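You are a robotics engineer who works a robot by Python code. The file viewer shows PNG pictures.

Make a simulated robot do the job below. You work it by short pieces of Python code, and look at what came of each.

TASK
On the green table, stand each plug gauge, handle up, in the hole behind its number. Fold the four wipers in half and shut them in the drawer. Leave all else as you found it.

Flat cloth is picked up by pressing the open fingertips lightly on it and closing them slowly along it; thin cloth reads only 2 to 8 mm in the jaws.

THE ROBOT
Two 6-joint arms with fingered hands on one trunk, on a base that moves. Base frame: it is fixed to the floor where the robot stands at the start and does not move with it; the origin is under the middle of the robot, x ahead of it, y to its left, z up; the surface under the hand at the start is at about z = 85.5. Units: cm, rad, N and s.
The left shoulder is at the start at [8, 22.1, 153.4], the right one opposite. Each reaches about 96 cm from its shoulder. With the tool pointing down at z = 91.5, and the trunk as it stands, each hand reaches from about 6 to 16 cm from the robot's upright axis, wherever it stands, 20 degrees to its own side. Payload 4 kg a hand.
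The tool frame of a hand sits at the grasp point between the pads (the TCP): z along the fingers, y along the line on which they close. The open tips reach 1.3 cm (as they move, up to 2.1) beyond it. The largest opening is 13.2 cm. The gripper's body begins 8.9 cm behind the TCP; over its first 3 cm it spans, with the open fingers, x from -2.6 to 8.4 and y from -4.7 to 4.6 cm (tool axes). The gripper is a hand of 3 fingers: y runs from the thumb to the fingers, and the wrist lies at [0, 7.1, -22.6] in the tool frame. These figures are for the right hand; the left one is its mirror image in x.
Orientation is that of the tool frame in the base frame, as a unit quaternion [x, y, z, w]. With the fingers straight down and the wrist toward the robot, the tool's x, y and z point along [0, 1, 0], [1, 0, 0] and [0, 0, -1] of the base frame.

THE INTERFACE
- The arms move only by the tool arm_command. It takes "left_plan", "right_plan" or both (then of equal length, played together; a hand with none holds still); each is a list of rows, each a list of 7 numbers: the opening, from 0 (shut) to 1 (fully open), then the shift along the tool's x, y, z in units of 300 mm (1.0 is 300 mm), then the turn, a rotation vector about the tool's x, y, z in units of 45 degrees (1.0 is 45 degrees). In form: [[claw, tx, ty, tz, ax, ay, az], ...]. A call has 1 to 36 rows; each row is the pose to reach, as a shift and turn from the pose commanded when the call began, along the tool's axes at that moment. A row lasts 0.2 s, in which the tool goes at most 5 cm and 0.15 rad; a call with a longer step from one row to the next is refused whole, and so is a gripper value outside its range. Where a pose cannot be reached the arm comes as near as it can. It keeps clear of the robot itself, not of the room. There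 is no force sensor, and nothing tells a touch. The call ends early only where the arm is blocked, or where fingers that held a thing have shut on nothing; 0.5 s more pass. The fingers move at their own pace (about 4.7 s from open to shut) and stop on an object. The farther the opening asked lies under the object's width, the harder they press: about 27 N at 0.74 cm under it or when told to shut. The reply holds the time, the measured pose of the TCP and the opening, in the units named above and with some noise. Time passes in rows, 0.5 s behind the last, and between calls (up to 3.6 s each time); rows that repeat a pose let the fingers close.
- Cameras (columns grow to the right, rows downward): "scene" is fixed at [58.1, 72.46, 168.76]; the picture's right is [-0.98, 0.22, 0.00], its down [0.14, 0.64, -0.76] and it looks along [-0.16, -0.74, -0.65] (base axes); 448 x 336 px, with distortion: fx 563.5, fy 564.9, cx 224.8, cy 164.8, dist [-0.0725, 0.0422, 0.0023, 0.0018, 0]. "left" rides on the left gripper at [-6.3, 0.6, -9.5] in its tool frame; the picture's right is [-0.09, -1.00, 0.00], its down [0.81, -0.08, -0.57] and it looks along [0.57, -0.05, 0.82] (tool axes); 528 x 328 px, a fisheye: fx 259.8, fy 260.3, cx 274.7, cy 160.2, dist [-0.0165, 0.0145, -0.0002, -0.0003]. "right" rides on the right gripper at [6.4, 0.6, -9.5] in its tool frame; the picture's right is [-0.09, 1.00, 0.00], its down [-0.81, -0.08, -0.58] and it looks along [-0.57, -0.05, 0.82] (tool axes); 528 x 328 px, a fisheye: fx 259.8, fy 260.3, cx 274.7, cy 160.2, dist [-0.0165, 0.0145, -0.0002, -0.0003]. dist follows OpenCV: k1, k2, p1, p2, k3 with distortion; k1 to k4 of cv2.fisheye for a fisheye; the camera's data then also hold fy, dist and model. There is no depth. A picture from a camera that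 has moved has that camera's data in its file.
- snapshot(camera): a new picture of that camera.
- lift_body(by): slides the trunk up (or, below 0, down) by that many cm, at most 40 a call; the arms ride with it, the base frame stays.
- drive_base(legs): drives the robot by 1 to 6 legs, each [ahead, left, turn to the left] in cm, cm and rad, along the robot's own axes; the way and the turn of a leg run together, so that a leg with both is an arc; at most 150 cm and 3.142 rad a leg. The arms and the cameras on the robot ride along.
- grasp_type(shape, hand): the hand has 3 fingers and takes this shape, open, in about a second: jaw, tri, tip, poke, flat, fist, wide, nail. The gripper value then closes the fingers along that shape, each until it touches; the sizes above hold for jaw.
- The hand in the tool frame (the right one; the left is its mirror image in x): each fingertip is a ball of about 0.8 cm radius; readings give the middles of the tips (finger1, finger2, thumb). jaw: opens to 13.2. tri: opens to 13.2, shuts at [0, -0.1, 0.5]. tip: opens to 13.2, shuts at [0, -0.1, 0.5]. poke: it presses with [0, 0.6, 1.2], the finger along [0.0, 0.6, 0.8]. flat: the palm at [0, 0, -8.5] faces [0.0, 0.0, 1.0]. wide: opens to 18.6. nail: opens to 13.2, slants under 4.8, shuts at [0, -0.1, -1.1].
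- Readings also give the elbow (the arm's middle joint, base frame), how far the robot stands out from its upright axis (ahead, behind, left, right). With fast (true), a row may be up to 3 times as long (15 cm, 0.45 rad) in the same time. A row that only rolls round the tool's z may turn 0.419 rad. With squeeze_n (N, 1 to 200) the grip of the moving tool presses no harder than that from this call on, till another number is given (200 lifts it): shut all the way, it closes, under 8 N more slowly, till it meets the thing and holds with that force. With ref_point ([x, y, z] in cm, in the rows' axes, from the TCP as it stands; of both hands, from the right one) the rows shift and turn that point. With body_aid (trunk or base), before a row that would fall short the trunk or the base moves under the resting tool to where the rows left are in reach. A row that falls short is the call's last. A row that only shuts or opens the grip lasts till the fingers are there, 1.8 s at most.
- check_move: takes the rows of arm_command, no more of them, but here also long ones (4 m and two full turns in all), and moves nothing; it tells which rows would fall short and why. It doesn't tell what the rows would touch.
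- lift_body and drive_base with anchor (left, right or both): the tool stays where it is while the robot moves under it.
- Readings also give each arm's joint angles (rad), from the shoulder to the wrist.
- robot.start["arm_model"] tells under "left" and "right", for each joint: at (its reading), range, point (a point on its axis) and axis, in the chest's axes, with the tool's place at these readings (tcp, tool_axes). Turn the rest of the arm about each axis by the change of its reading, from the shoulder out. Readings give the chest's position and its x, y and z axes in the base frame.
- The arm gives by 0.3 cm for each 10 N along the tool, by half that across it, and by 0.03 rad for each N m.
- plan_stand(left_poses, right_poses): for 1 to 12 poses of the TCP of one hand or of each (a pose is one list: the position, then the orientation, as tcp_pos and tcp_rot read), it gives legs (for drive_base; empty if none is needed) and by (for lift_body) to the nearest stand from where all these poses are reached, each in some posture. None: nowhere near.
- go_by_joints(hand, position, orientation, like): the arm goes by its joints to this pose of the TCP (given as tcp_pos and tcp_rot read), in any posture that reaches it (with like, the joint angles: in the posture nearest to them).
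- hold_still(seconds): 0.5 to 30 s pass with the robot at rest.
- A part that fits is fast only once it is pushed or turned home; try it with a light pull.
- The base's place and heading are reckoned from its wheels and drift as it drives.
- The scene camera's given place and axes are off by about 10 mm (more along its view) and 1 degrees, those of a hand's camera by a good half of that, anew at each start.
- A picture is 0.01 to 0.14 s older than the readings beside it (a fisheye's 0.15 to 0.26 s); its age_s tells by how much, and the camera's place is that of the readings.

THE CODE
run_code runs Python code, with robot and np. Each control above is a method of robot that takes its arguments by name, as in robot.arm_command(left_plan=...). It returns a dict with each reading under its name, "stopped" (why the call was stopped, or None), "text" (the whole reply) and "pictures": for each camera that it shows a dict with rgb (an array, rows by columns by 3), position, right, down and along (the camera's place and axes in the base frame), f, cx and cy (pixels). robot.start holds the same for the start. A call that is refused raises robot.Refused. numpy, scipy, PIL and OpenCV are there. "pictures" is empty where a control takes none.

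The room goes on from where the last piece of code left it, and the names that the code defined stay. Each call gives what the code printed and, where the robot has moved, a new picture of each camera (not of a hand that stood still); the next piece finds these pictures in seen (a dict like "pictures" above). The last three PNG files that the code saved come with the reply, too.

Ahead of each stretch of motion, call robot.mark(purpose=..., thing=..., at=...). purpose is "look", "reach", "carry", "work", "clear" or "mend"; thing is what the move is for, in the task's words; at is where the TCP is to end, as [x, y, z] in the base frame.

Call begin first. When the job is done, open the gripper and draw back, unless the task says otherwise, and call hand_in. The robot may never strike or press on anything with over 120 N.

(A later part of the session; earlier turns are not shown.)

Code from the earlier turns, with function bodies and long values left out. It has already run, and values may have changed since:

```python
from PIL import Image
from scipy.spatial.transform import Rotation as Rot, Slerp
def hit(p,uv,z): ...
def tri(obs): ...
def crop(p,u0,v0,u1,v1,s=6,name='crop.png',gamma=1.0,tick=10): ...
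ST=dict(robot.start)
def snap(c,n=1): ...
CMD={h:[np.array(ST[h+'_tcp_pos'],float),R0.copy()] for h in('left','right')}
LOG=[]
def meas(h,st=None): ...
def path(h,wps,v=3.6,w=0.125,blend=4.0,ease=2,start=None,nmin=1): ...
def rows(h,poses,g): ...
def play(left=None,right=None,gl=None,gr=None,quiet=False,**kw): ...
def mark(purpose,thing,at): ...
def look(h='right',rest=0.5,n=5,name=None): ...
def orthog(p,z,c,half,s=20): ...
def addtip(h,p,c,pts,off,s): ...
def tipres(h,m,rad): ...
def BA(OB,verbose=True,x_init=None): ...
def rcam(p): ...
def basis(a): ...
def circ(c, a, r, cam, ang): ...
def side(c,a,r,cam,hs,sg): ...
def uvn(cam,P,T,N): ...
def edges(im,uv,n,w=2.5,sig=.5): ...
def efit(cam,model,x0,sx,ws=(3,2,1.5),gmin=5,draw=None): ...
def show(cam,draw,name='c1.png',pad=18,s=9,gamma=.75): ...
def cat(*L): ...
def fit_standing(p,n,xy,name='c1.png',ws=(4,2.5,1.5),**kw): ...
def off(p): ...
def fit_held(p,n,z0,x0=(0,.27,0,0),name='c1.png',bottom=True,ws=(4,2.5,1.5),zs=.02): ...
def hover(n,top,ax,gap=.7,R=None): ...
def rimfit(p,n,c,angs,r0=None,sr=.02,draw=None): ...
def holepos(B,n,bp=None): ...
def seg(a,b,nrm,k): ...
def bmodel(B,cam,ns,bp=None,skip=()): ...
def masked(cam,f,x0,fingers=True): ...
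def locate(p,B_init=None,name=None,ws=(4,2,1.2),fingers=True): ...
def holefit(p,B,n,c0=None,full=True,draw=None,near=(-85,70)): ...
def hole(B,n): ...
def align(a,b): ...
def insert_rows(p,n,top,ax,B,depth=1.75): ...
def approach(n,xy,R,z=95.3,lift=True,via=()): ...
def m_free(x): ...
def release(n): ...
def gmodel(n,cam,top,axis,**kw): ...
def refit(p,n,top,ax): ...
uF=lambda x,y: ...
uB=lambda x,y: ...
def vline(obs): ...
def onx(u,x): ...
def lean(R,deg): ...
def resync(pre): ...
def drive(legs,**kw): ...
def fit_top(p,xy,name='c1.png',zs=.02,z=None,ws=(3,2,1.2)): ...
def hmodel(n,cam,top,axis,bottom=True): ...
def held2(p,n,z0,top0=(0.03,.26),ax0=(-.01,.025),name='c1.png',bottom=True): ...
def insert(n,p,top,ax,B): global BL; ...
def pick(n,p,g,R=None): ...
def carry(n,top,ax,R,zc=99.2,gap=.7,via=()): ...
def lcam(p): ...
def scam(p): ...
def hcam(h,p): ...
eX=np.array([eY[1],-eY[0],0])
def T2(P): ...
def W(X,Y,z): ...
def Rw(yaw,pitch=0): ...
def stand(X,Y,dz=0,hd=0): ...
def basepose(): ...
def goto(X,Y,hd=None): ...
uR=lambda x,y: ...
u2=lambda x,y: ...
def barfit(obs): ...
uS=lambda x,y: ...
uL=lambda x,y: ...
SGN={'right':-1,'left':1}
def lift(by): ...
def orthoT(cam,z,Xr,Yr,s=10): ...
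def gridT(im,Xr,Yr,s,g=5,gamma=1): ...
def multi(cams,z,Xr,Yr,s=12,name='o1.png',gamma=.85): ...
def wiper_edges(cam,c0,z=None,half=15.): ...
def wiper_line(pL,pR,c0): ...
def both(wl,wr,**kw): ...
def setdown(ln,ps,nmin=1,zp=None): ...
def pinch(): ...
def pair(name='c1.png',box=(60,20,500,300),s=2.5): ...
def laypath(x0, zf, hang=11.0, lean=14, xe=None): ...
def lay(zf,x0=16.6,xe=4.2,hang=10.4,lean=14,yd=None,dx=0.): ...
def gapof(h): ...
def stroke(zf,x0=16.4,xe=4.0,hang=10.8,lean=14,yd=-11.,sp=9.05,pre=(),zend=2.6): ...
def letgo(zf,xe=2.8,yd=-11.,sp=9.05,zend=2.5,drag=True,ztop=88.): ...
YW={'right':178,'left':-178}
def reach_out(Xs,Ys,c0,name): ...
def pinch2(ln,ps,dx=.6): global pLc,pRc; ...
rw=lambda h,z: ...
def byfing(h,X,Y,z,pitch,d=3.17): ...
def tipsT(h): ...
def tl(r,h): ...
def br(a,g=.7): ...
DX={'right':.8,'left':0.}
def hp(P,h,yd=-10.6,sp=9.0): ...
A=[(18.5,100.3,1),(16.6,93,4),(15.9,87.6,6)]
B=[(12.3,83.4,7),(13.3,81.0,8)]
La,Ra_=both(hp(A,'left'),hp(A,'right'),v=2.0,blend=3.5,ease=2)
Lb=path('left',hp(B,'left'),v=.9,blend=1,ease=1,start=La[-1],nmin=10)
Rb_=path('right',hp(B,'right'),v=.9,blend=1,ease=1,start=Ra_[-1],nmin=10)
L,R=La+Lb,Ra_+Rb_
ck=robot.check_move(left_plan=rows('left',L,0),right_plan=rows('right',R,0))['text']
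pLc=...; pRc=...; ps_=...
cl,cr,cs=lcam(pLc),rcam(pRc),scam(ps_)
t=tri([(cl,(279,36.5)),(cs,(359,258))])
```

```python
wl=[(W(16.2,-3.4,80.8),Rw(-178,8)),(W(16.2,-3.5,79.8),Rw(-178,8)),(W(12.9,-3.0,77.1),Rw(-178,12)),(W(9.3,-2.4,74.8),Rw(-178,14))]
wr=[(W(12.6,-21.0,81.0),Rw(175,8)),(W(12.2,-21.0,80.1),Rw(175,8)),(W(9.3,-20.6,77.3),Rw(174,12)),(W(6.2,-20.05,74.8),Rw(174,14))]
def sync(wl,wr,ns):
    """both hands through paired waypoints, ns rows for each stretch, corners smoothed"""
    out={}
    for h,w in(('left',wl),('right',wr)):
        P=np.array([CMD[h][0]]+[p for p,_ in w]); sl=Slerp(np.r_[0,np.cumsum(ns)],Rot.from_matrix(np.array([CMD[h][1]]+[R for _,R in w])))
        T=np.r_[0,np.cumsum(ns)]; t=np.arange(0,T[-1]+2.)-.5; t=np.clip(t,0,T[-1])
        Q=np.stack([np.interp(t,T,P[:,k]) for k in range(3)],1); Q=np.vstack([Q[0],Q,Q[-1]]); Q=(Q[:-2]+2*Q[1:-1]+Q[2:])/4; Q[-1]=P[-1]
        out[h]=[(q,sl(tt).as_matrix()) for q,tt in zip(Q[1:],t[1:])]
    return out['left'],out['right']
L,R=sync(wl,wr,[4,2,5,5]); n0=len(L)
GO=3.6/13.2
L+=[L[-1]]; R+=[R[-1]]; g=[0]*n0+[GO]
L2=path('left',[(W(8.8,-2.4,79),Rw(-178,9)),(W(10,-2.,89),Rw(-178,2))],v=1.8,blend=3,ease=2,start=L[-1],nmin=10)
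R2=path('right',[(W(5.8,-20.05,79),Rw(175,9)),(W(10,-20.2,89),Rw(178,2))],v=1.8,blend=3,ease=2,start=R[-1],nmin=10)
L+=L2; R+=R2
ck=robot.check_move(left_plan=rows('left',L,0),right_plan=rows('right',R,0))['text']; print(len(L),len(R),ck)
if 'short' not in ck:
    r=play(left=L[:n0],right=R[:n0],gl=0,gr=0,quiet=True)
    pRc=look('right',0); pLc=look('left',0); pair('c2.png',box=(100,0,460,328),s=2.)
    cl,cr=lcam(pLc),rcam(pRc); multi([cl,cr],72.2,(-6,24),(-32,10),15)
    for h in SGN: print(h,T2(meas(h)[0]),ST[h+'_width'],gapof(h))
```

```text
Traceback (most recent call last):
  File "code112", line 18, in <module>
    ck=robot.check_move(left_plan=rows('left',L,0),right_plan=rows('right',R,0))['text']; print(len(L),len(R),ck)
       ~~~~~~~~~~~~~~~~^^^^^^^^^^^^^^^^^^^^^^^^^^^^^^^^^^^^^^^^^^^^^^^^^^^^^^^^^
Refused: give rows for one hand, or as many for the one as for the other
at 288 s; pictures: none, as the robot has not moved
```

```python
L,R=sync(wl,wr,[4,2,5,5])
ck=robot.check_move(left_plan=rows('left',L,0),right_plan=rows('right',R,0))['text']; print(len(L),len(R),ck)
if 'short' not in ck:
    r=play(left=L,right=R,gl=0,gr=0,quiet=True)
    pRc=look('right',0); pLc=look('left',0); pair('c2.png',box=(60,0,500,328),s=2.)
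    cl,cr=lcam(pLc),rcam(pRc); multi([cl,cr],72.2,(-6,24),(-32,10),15)
    for h in SGN: print(h,T2(meas(h)[0]),ST[h+'_width'],gapof(h))
    ps_,_=snap('scene',5); crop(ps_,280,120,448,290,5,'s1.png')
```

```text
17 17 every row is in reach
left fingertips at the last pose, as now bent (base frame): [[8.2, -0.8, 74.2], [9.0, -3.1, 74.2], [9.9, -1.8, 74.9]]
right fingertips at the last pose, as now bent (base frame): [[6.4, -20.9, 73.7], [6.4, -18.5, 73.9], [7.5, -19.7, 74.7]]
right [  6.16 -20.4   74.8 ] 0.59 [1.84 1.82]
left [ 9.24 -2.67 74.81] 0.85 [1.98 1.76]
at 294 s; pictures: scene, right, left, c2.png, o1.png, s1.png
```

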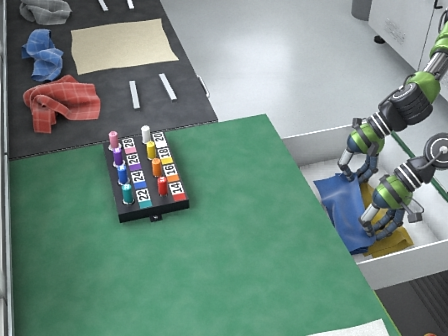

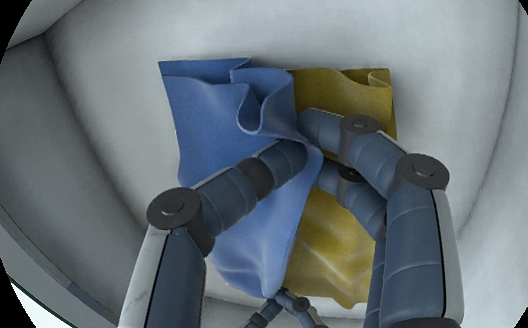

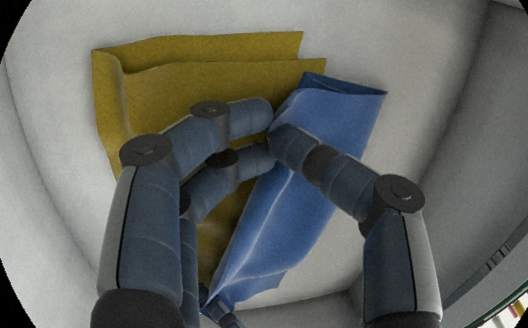

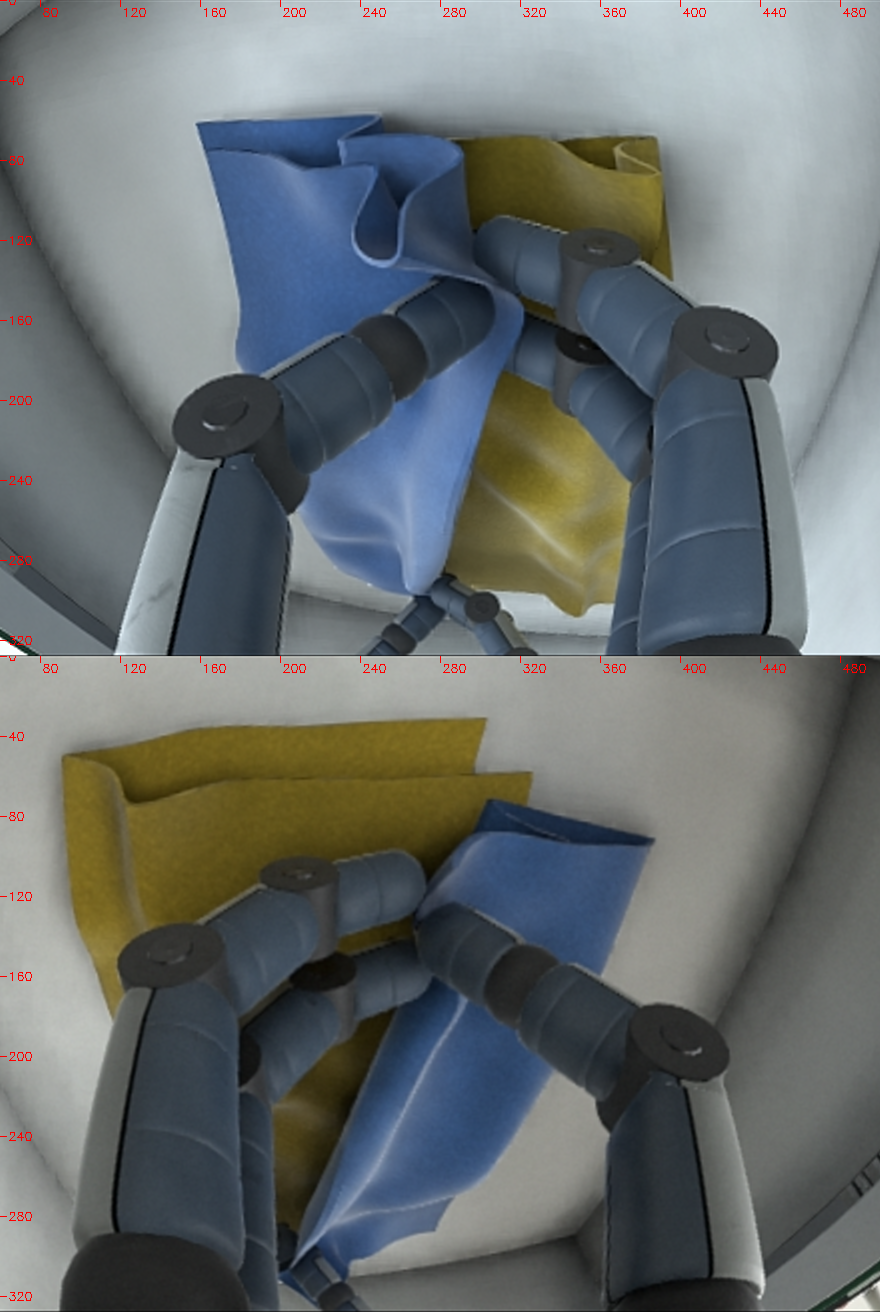

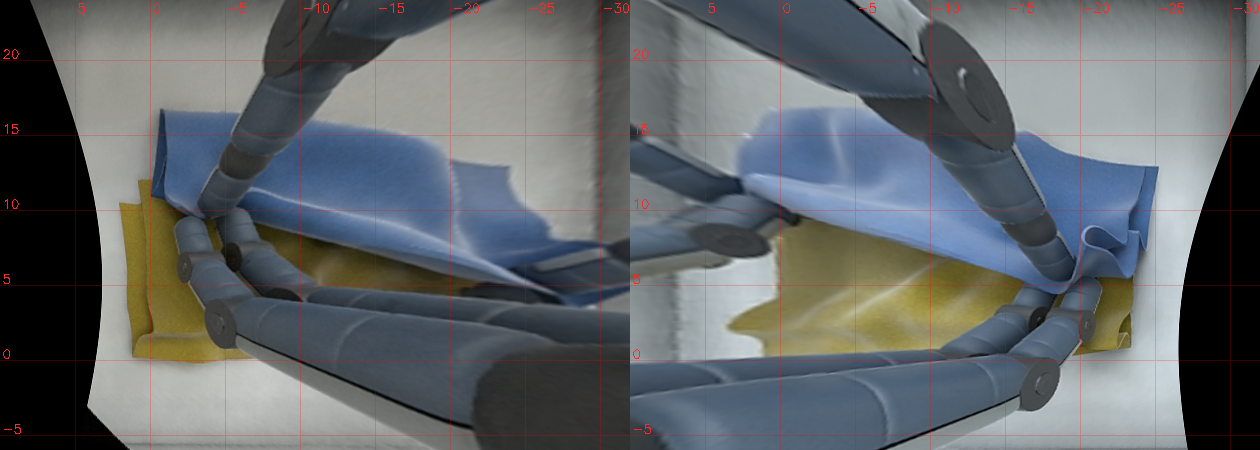

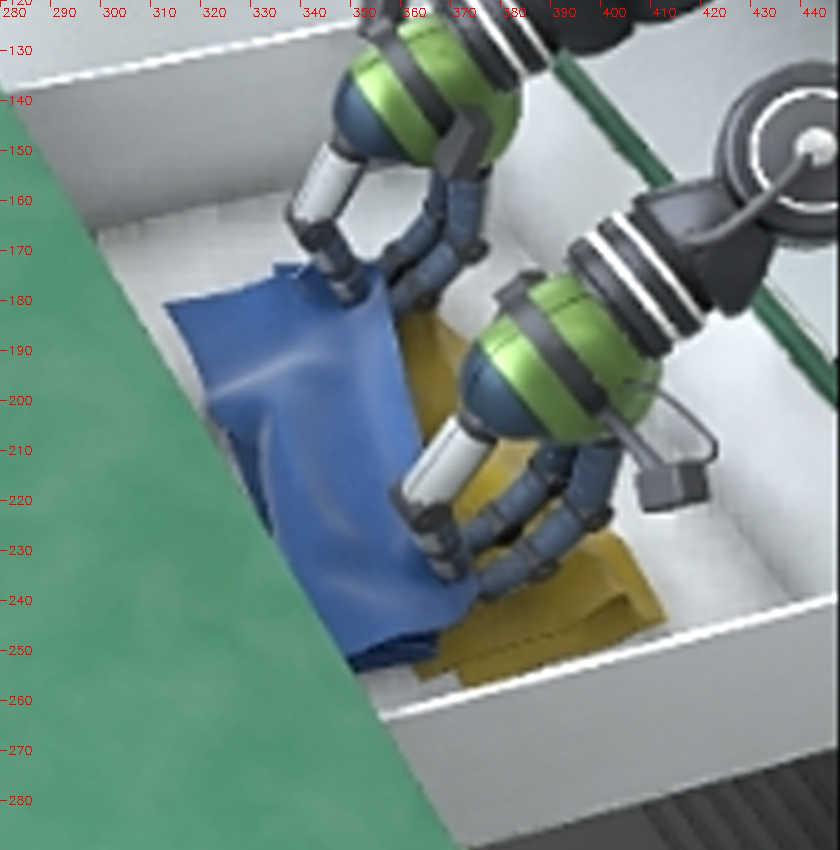

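```python
DX={'right':1.2,'left':.3}
def hp2(P,h,yd=-10.4,sp=9.0): return [(W(x+DX[h],yd+SGN[h]*sp,72.3+hh),Rw(YW[h],p)) for x,hh,p in P]
mark('mend','blue wiper',W(7.7,-19.4,74.7))
A=[(10.5,7.5,12),(15,13,10),(17.2,16.6,10)]
L,R=sync(hp2(A,'left'),hp2(A,'right'),[4,4,3])
ck=robot.check_move(left_plan=rows('left',L,0),right_plan=rows('right',R,0))['text']; print(len(L),len(R),ck)
if 'short' not in ck:
    r=play(left=L,right=R,gl=0,gr=0,quiet=True)
    pRc=look('right',0); pLc=look('left',0); pair('c2.png',box=(120,0,460,328),s=2.)
    for h in SGN: print(h,T2(meas(h)[0]),ST[h+'_width'],gapof(h))
    ps_,_=snap('scene',5); crop(ps_,260,100,448,290,5,'s1.png')
```

```text
12 12 every row is in reach
left fingertips at the last pose, as now bent (base frame): [[16.2, 1.0, 88.4], [17.0, -1.3, 88.4], [17.9, 0.0, 89.0]]
right fingertips at the last pose, as now bent (base frame): [[18.5, -19.2, 88.0], [18.3, -16.8, 88.1], [19.6, -17.9, 88.8]]
right [ 18.39 -19.67  88.81] 0.59 [1.84 1.82]
left [17.44 -1.7  88.91] 0.85 [1.98 1.76]
at 297 s; pictures: scene, right, left, c2.png, s1.png
```

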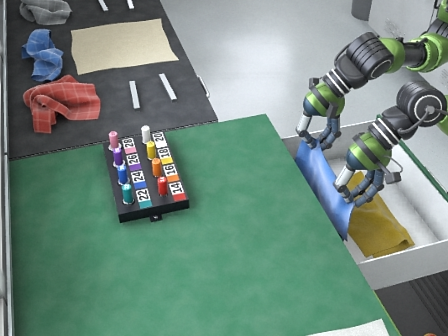

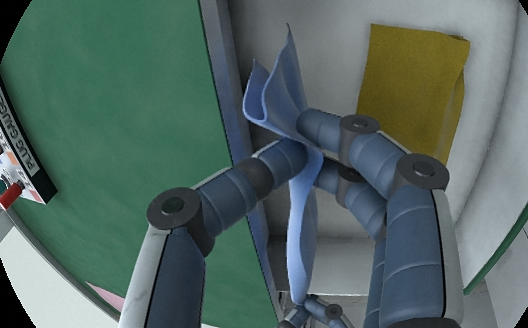

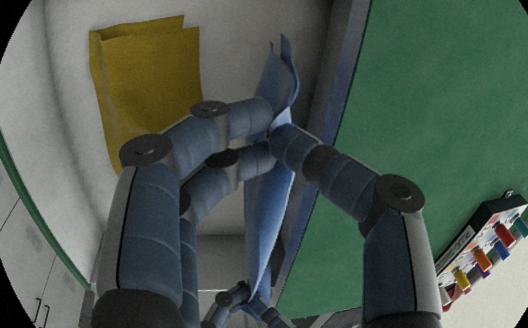

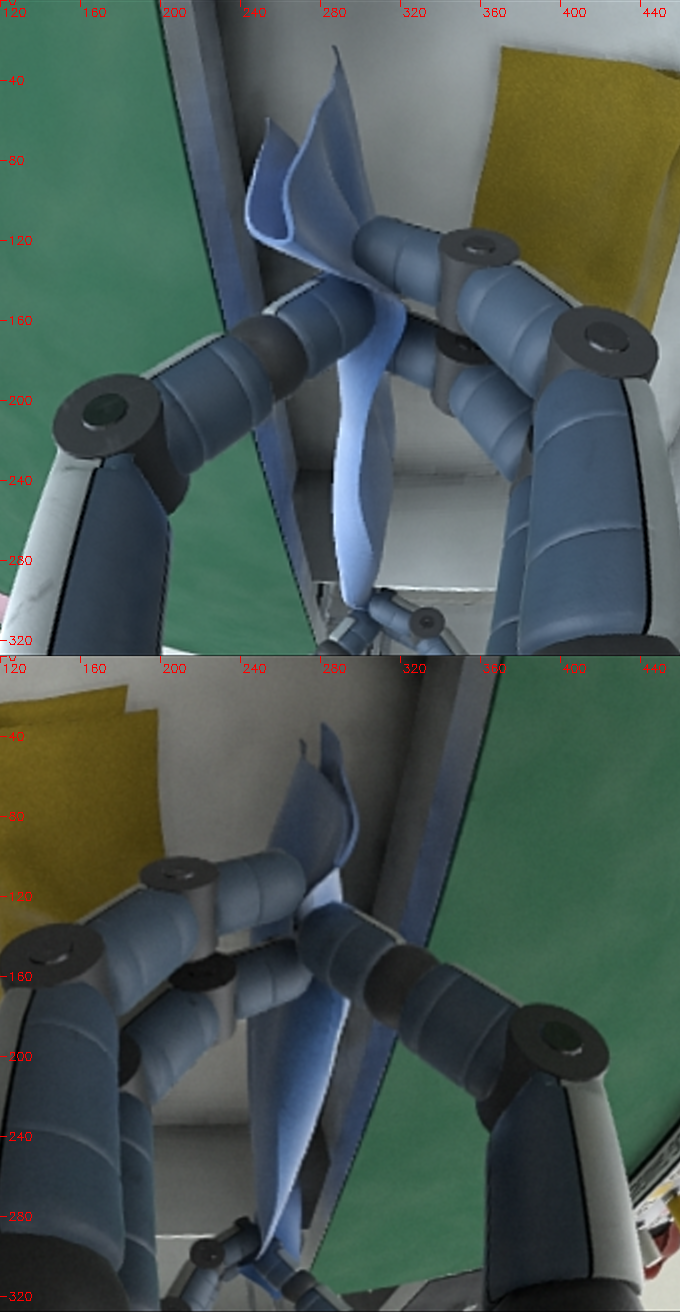

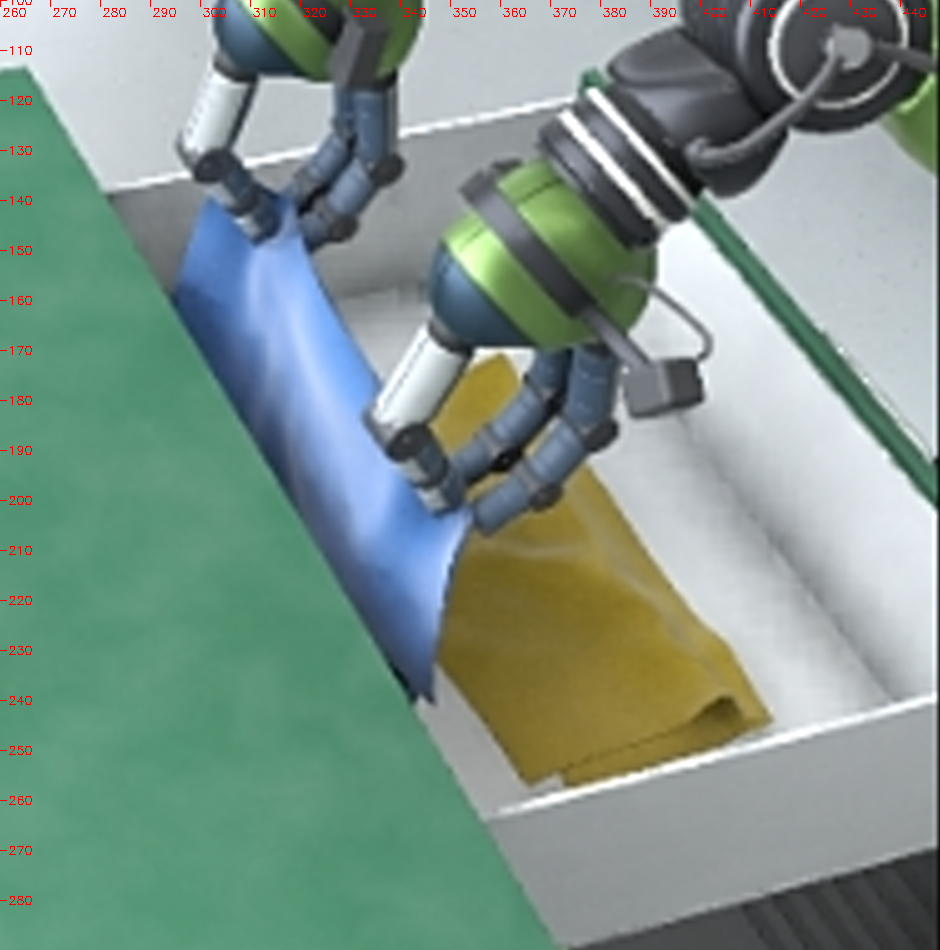

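```python
A=[(16.3,14.5,10),(15.0,11.6,10),(12.9,8.9,11),(9.8,7.1,12),(7.7,5.0,13),(6.4,2.5,13)]
L,R=sync(hp2(A,'left'),hp2(A,'right'),[2,3,3,3,3,3])
mark('carry','blue wiper',W(7.6,-19.4,74.8))
ck=robot.check_move(left_plan=rows('left',L,0),right_plan=rows('right',R,0))['text']; print(len(L),len(R),ck)
def lookdrawer(z=72.3,rest=0):
    global pRc,pLc,cl,cr,cs,ps_
    pRc=look('right',rest); pLc=look('left',0); pair('c2.png',box=(60,0,500,328),s=2.)
    cl,cr=lcam(pLc),rcam(pRc); multi([cl,cr],z,(-6,24),(-32,10),15)
    for h in SGN: print(h,T2(meas(h)[0]),ST[h+'_width'],gapof(h))
    ps_,_=snap('scene',5); cs=scam(ps_); crop(ps_,280,120,448,290,5,'s1.png')
if 'short' not in ck:
    r=play(left=L,right=R,gl=0,gr=0,quiet=True); lookdrawer()
```

```text
18 18 every row is in reach
left fingertips at the last pose, as now bent (base frame): [[5.5, 0.0, 74.2], [6.3, -2.4, 74.2], [7.2, -1.0, 74.9]]
right fingertips at the last pose, as now bent (base frame): [[7.8, -20.2, 73.8], [7.6, -17.8, 73.9], [8.8, -19.0, 74.7]]
right [  7.57 -19.76  74.69] 0.59 [1.84 1.82]
left [ 6.63 -1.71 74.79] 0.85 [1.98 1.76]
at 302 s; pictures: scene, right, left, c2.png, o1.png, s1.png
```

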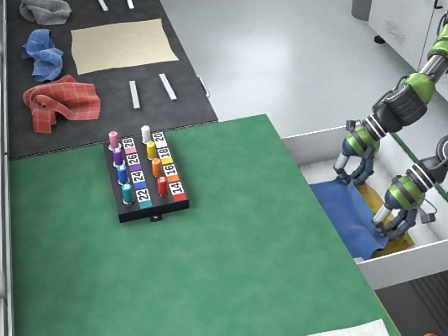

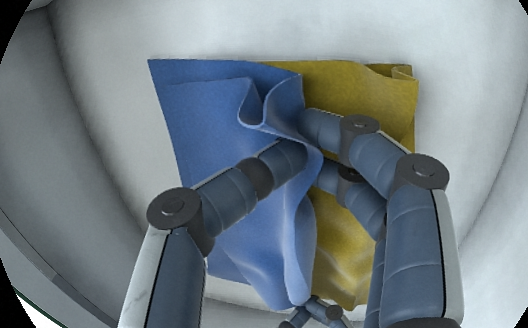

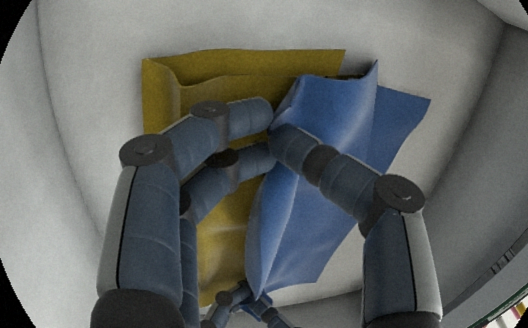

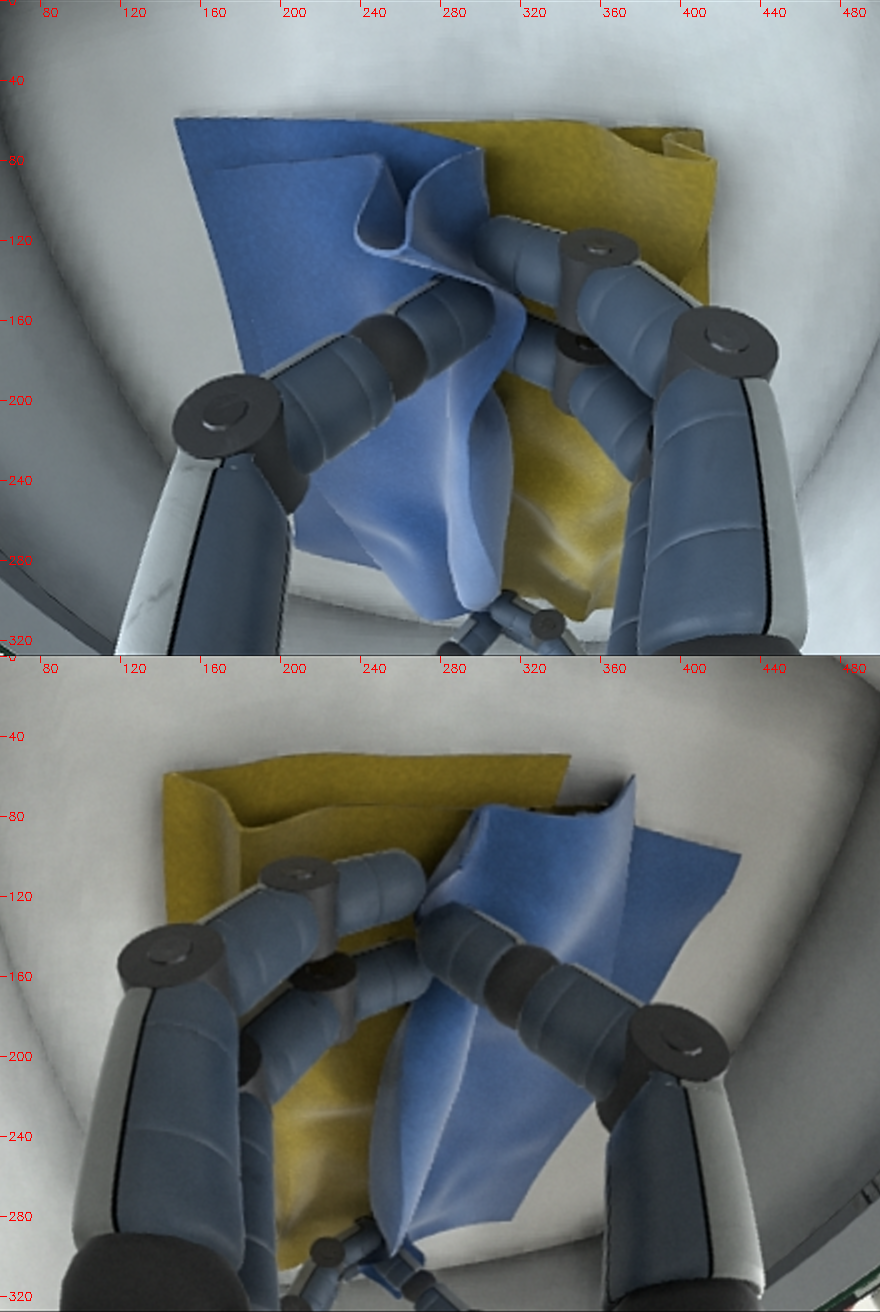

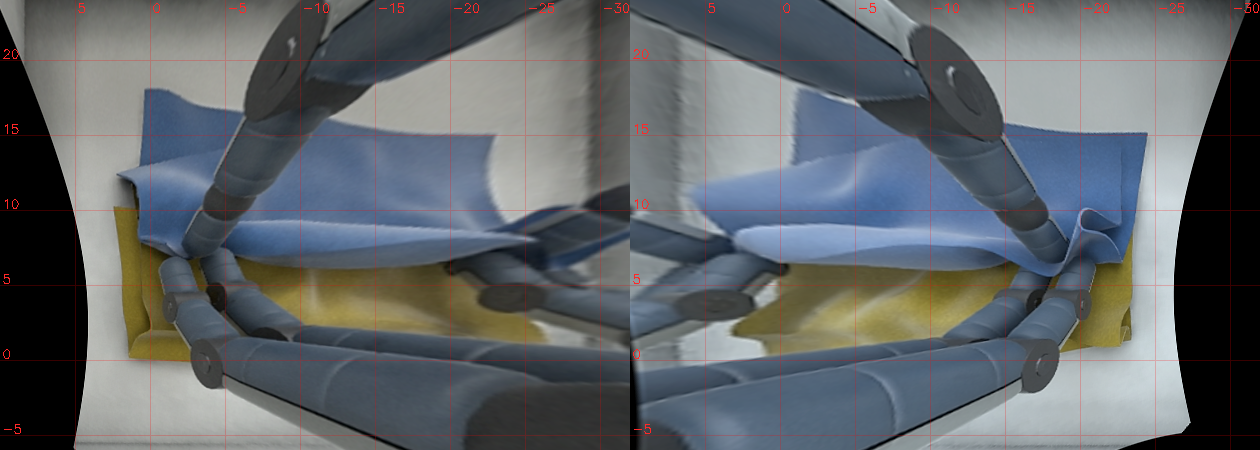

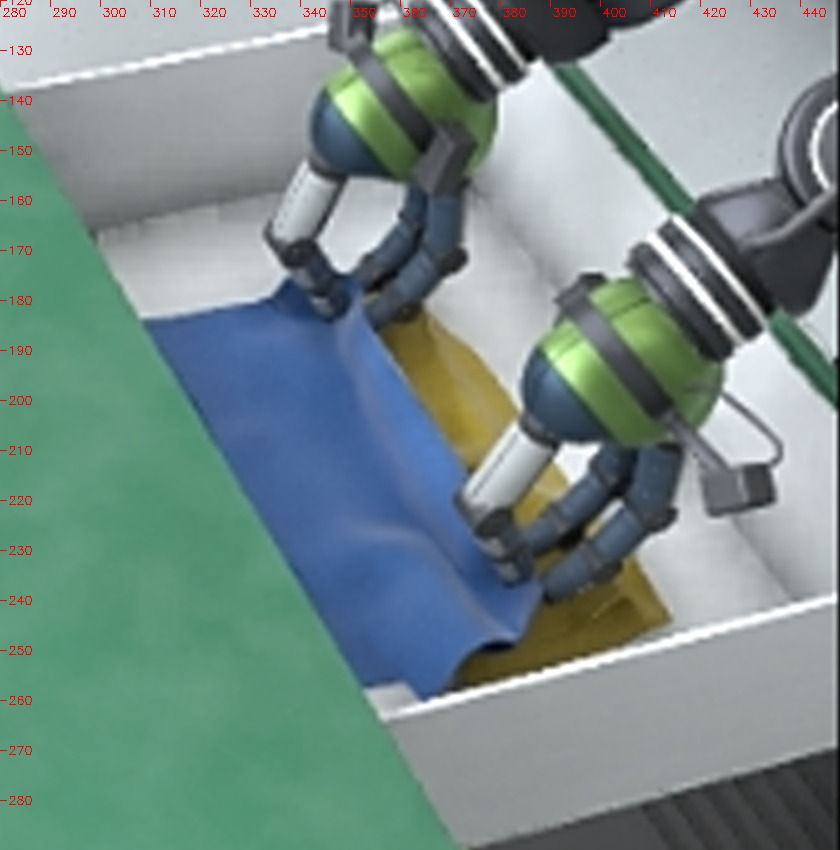

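```python
mark('work','blue wiper',W(7.9,-19.4,74.5))
wl=[(W(7.3,-1.5,74.35),Rw(-178,9)),(W(10.8,-2.2,74.3),Rw(-178,5))]
wr=[(W(7.7,-19.5,74.6),Rw(178,11)),(W(8.3,-20.0,74.55),Rw(178,8))]
L,R=sync(wl,wr,[2,7])
r=play(left=L,right=R,gl=0,gr=0,quiet=True); lookdrawer()
```

```text
right [  8.31 -20.25  74.49] 0.61 [1.84 1.82]
left [10.78 -2.52 74.31] 0.85 [1.98 1.76]
at 305 s; pictures: scene, right, left, c2.png, o1.png, s1.png
```

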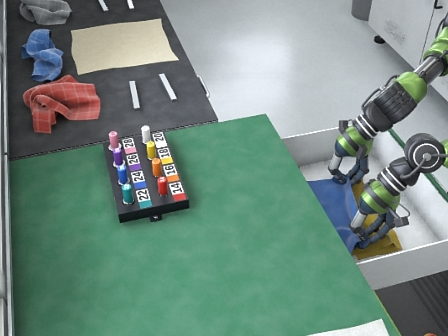

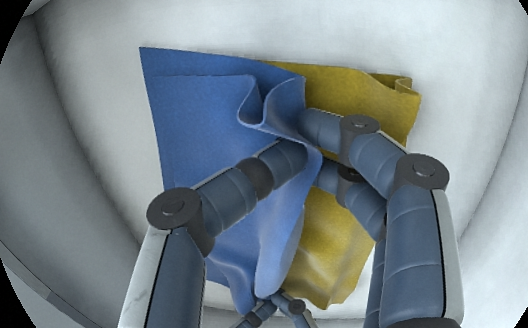

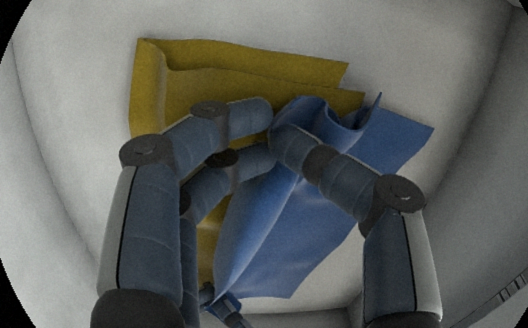

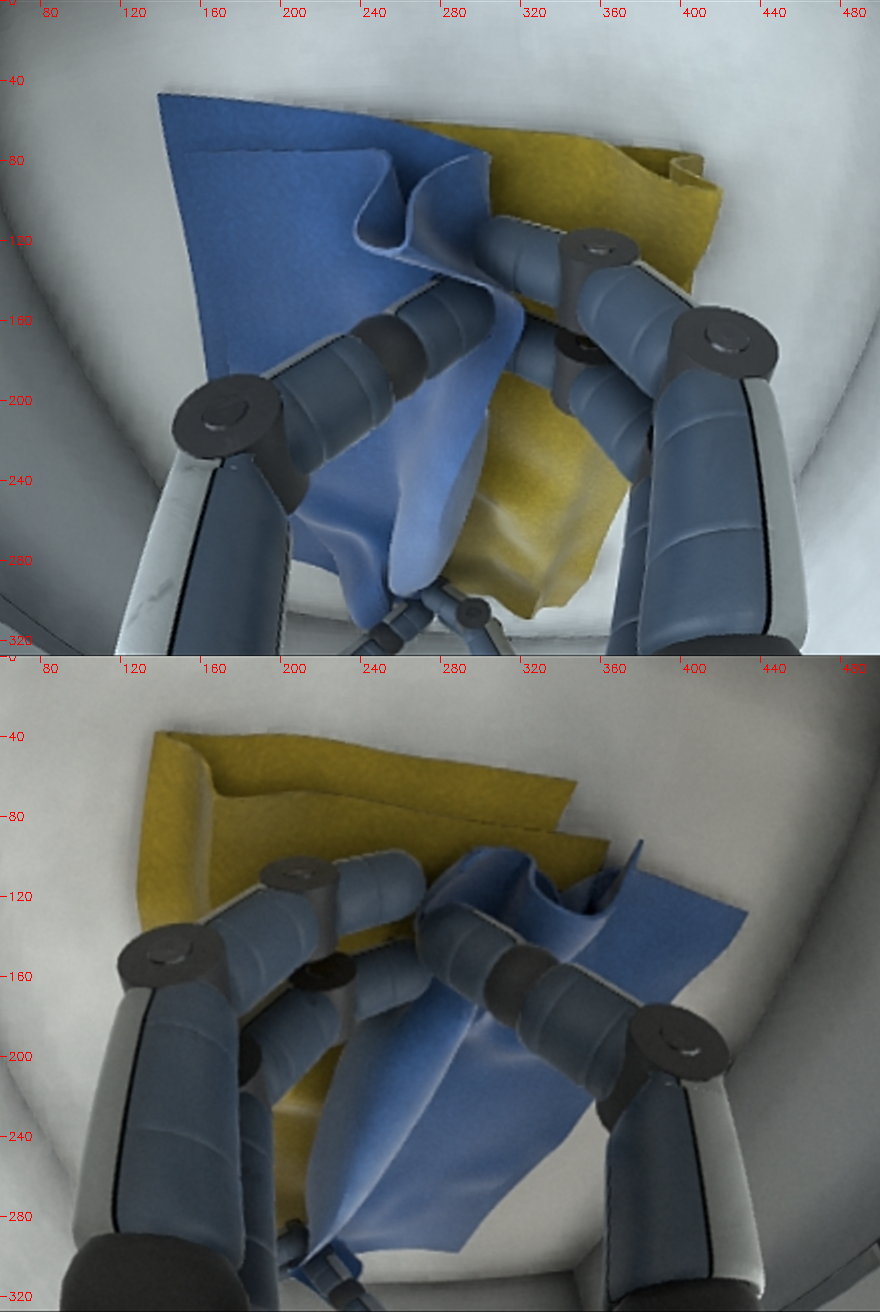

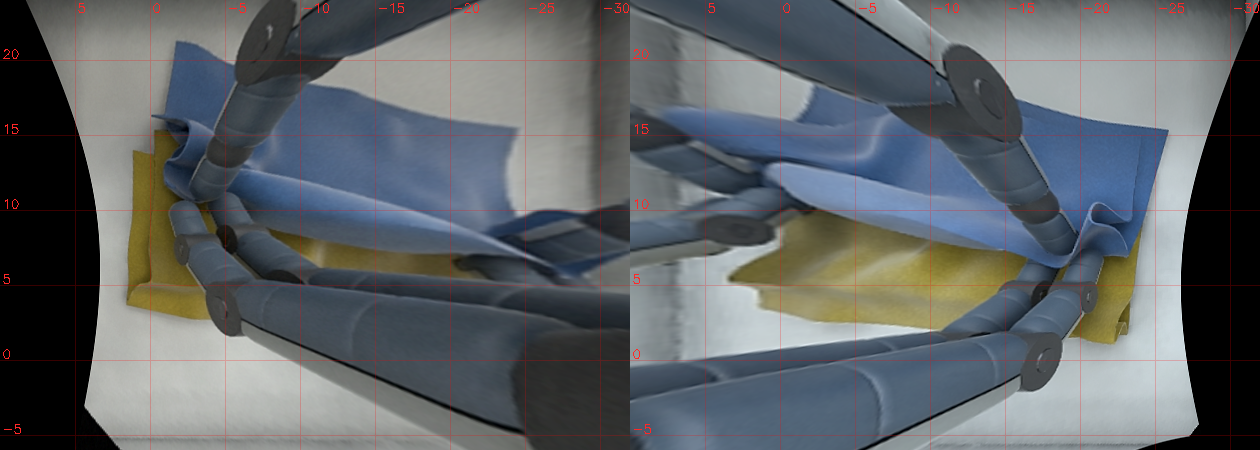

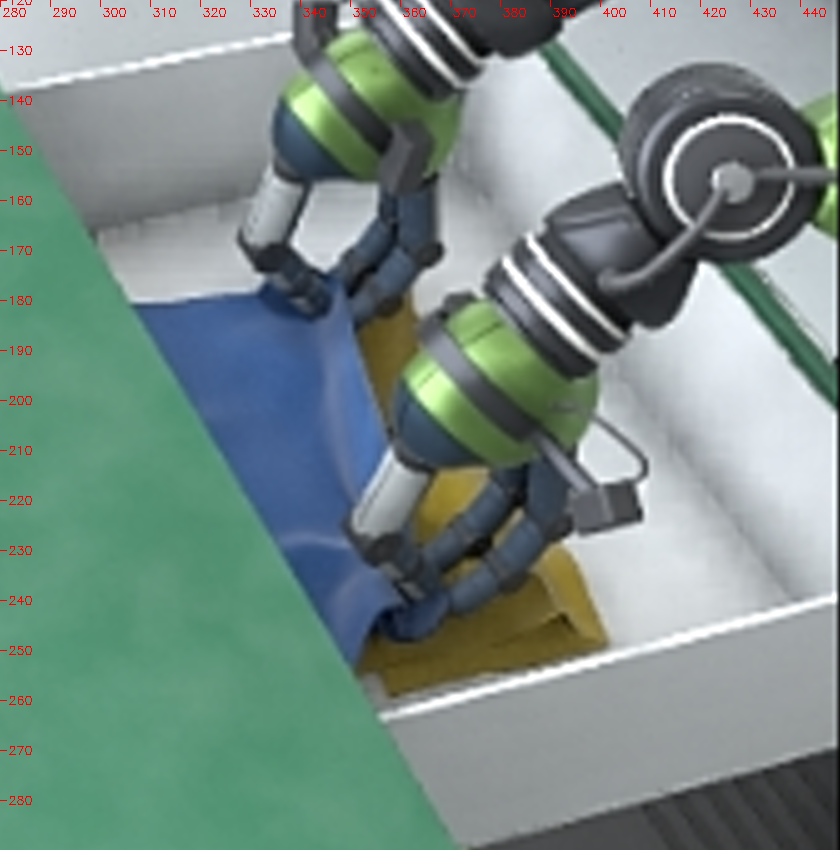

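```python
mark('mend','blue wiper',W(7.3,-19.4,74.7))
wl=[(W(9.8,-2.0,74.7),Rw(-178,8)),(W(5.4,-1.3,74.7),Rw(-178,12))]
wr=[(W(8.0,-19.8,74.75),Rw(178,10)),(W(6.9,-19.3,74.75),Rw(178,12))]
L,R=sync(wl,wr,[2,7]); n0=len(L)
r=play(left=L+[L[-1]],right=R+[R[-1]],gl=[0]*n0+[GO],gr=0,quiet=True); lookdrawer()
```

```text
right [  6.89 -19.63  74.71] 0.59 [1.84 1.82]
left [ 5.34 -1.61 74.72] 3.56 [5.48 5.49]
at 307 s; pictures: scene, right, left, c2.png, o1.png, s1.png
```

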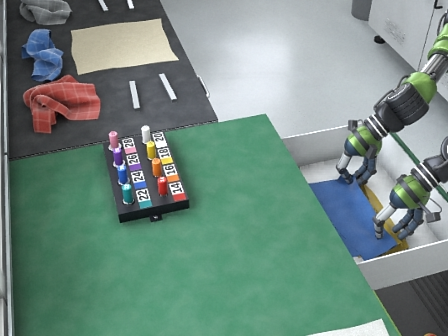

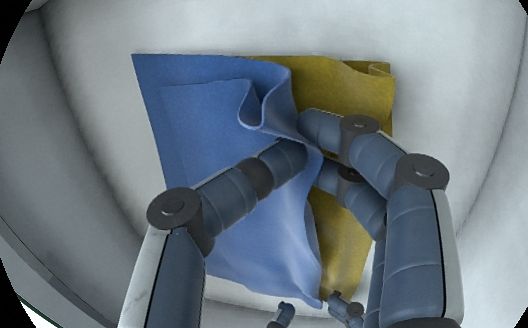

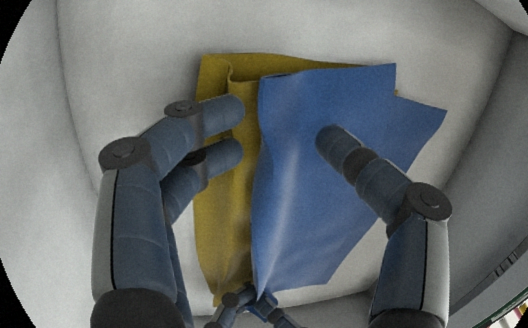

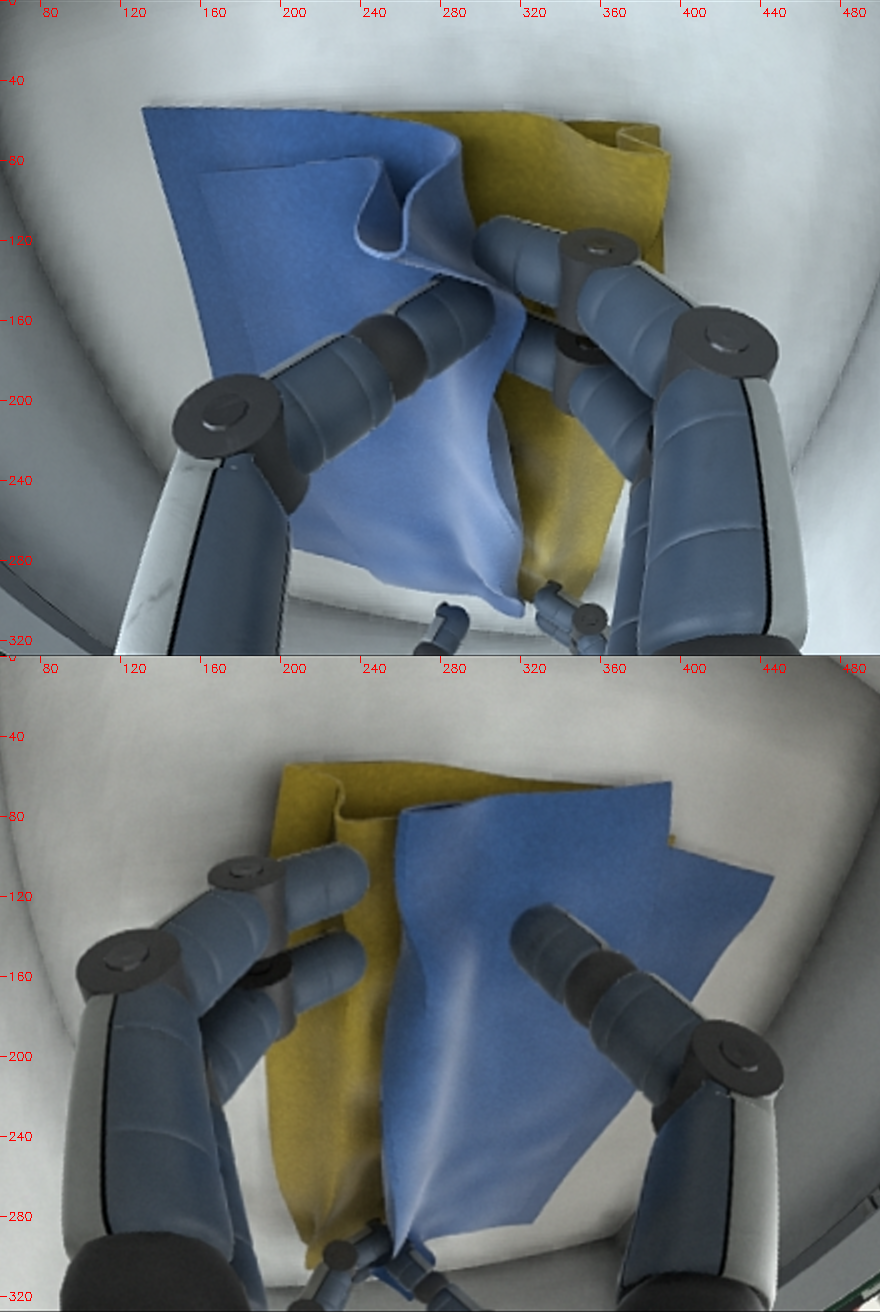

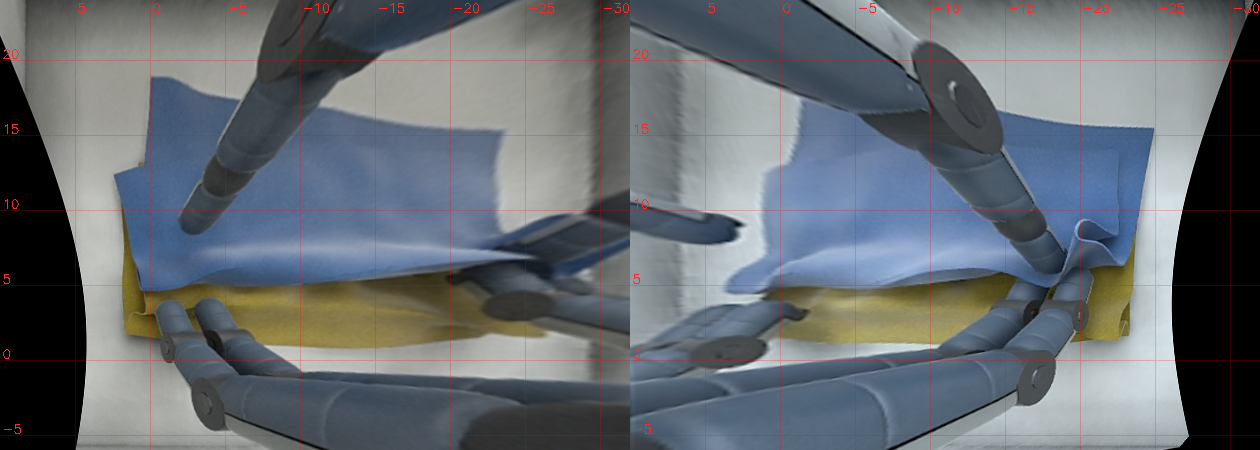

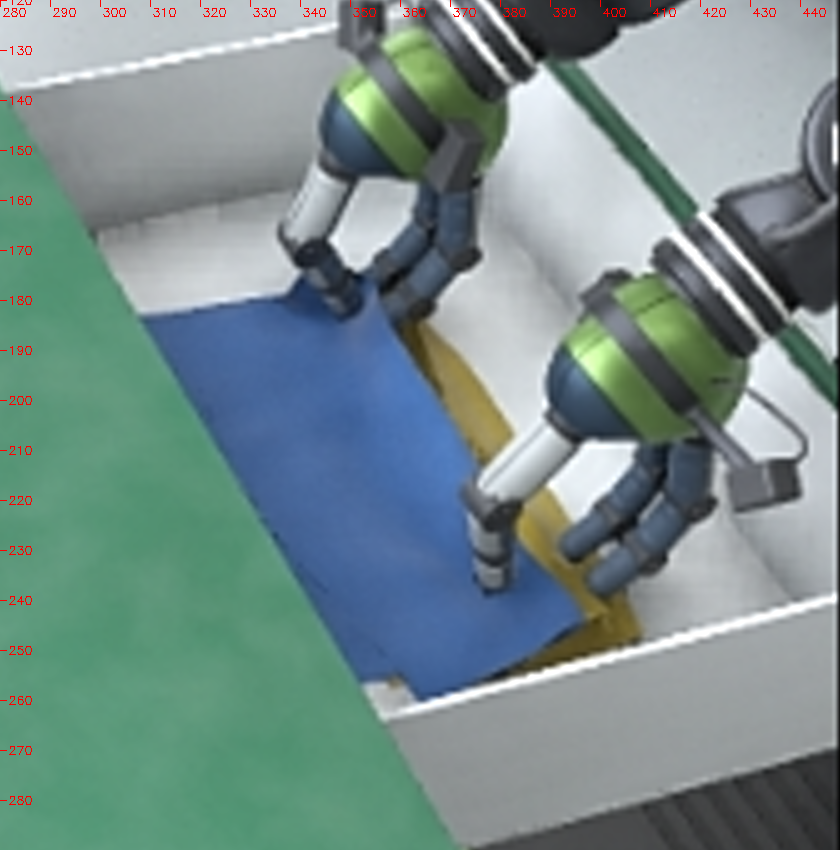

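```python
for i,r in enumerate(LOG):
    if r['t']<165: continue
    s=f"{i} t{r['t']:.1f} "
    for h in('right','left'):
        p,R=tl(r,h); tp=np.array(r[h+'_fingertips']); tw=T2(p+tp@R.T)
        if p[2]<74.2: s+=f"| {h[0]} {T2(p)} pit{np.degrees(np.arcsin(R[:,2]@eX)):.1f} w{r[h+'_width']:.2f} y{tp[:,1]} tipz{tw[:,2]} "
    if '|' in s: print(s)
pLc=look('left',0,n=10); cl=lcam(pLc)
Image.fromarray(br(crop(pLc,180,35,460,150,5.5,None,tick=20))).save('c1.png')
multi([cl],72.1,(0,21),(-8,6),45)
print(tipsT('left'))
```

```text
107 t216.2 | r [  7.34 -19.55  72.92] pit-0.1 w3.91 y[ 2.72  2.72 -2.83] tipz[72.39 72.44 72.51] 
108 t218.8 | r [  7.35 -19.53  72.98] pit-0.1 w0.00 y[ 0.95  0.59 -0.56] tipz[72.55 72.36 72.56] 
109 t219.3 | r [  7.35 -19.52  72.98] pit-0.1 w0.00 y[ 0.95  0.59 -0.56] tipz[72.55 72.36 72.56] 
[[ 2.85 -0.54 73.66]
 [ 2.95 -2.91 73.72]
 [ 8.13 -1.43 74.81]]
at 307 s; pictures: c1.png, o1.png
```

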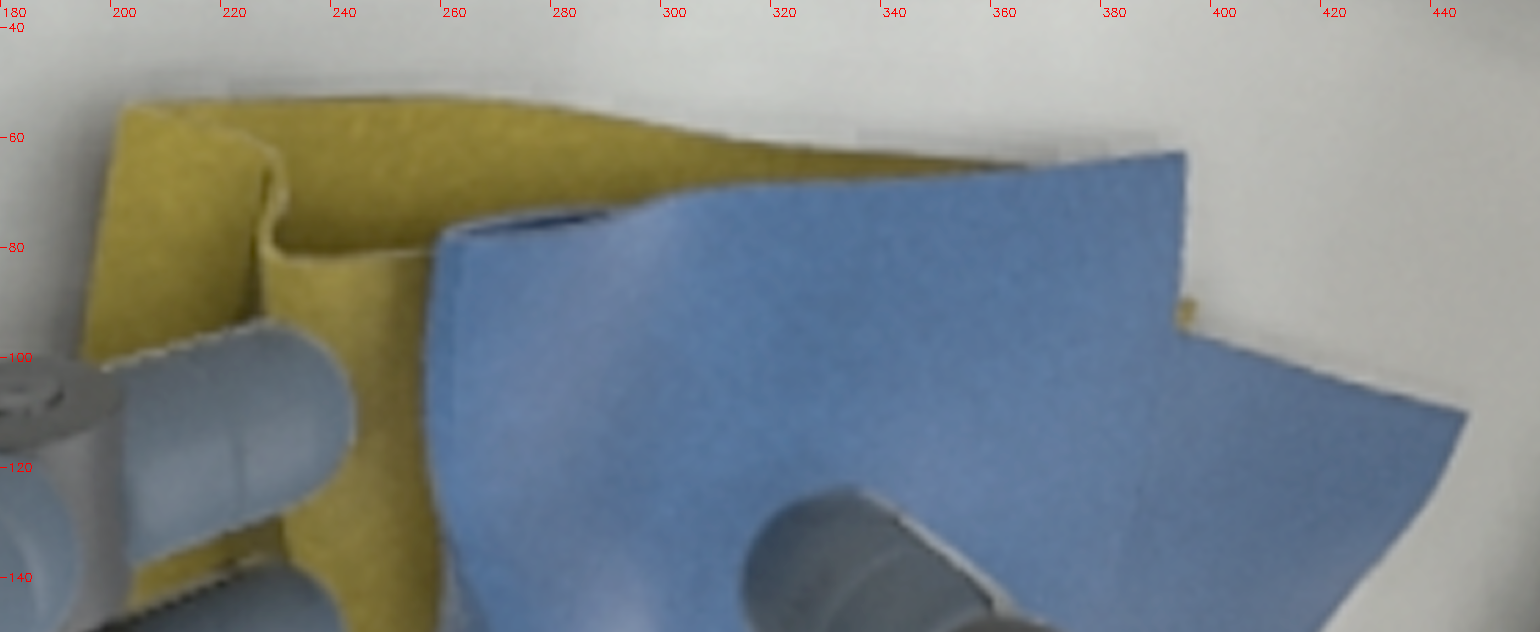

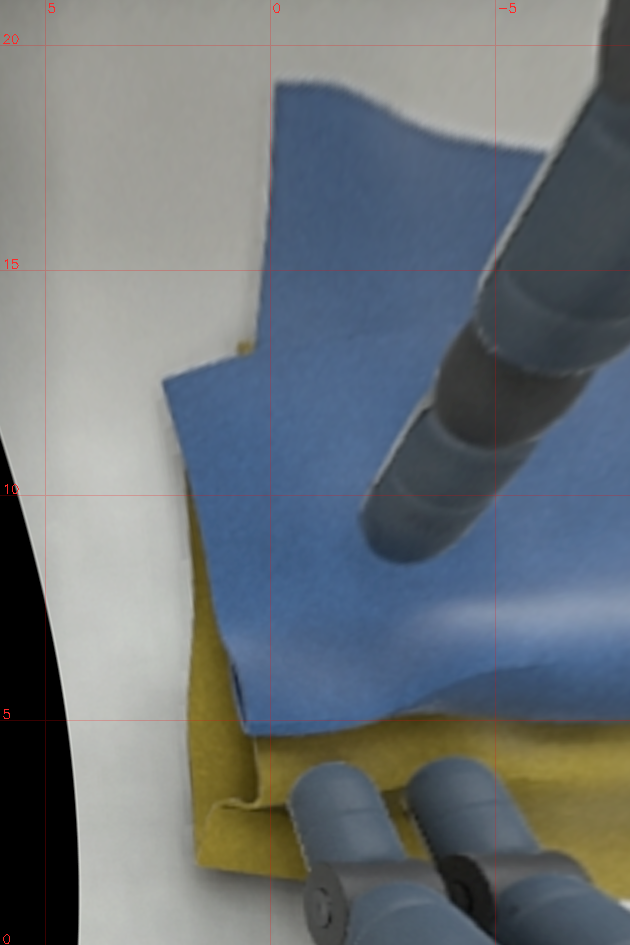

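```python
z=[(r[h+'_width'],np.array(r[h+'_fingertips'])[:,2].round(2).tolist()) for r in LOG for h in SGN if r[h+'_width']>6.5 and r[h+'_shape']=='jaw']
print(sorted(set((round(a,0),tuple(b)) for a,b in z)))
def bythumb(h,X,Y,z,pitch,d,yaw=None):
    R=Rw(YW[h] if yaw is None else yaw,pitch); return (W(X,Y,z)-R@np.array([0,-d,.4]),R)
mark('work','blue wiper',W(7,1.2,73))
OL=meas('left')[0]-CMD['left'][0]; print(OL)
t1=bythumb('left',11.6,1.35,73.35,-.8,4.65); t1=(t1[0]-OL,t1[1])
P=path('left',[(CMD['left'][0]+[.3,.3,.9],Rw(-178,6)),(t1[0]+[0,0,1.6],t1[1]),t1],v=.9,w=.05,blend=.7,ease=1.5)
print(len(P),robot.check_move(left_plan=rows('left',P,7.5/13.2))['text'])
r=play(left=P,gl=[GO]*2+[7.5/13.2],quiet=True)
pLc=look('left',0,n=5); cl=lcam(pLc); print(tipsT('left'),meas('left')[0]-CMD['left'][0],ST['left_width'])
Image.fromarray(br(crop(pLc,140,60,460,240,4.5,None,tick=20))).save('c1.png')
multi([cl],72.1,(-2,21),(-8,8),40)
```

```text
[(13.0, (0.51, 0.52, 0.35)), (13.0, (0.56, 0.45, 0.34))]
[-0.03 -0.32  0.02]
9 every row is in reach
left fingertips at the last pose, as now bent (base frame): [[4.1, 2.7, 73.3], [4.4, 0.3, 73.3], [9.5, 2.2, 73.3]]
[[ 2.47  2.23 73.3 ]
 [ 2.52 -0.16 73.34]
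 [11.55  1.44 73.33]] [-0.02 -0.31  0.01] 7.51
at 310 s; pictures: scene, left, c1.png, o1.png
```

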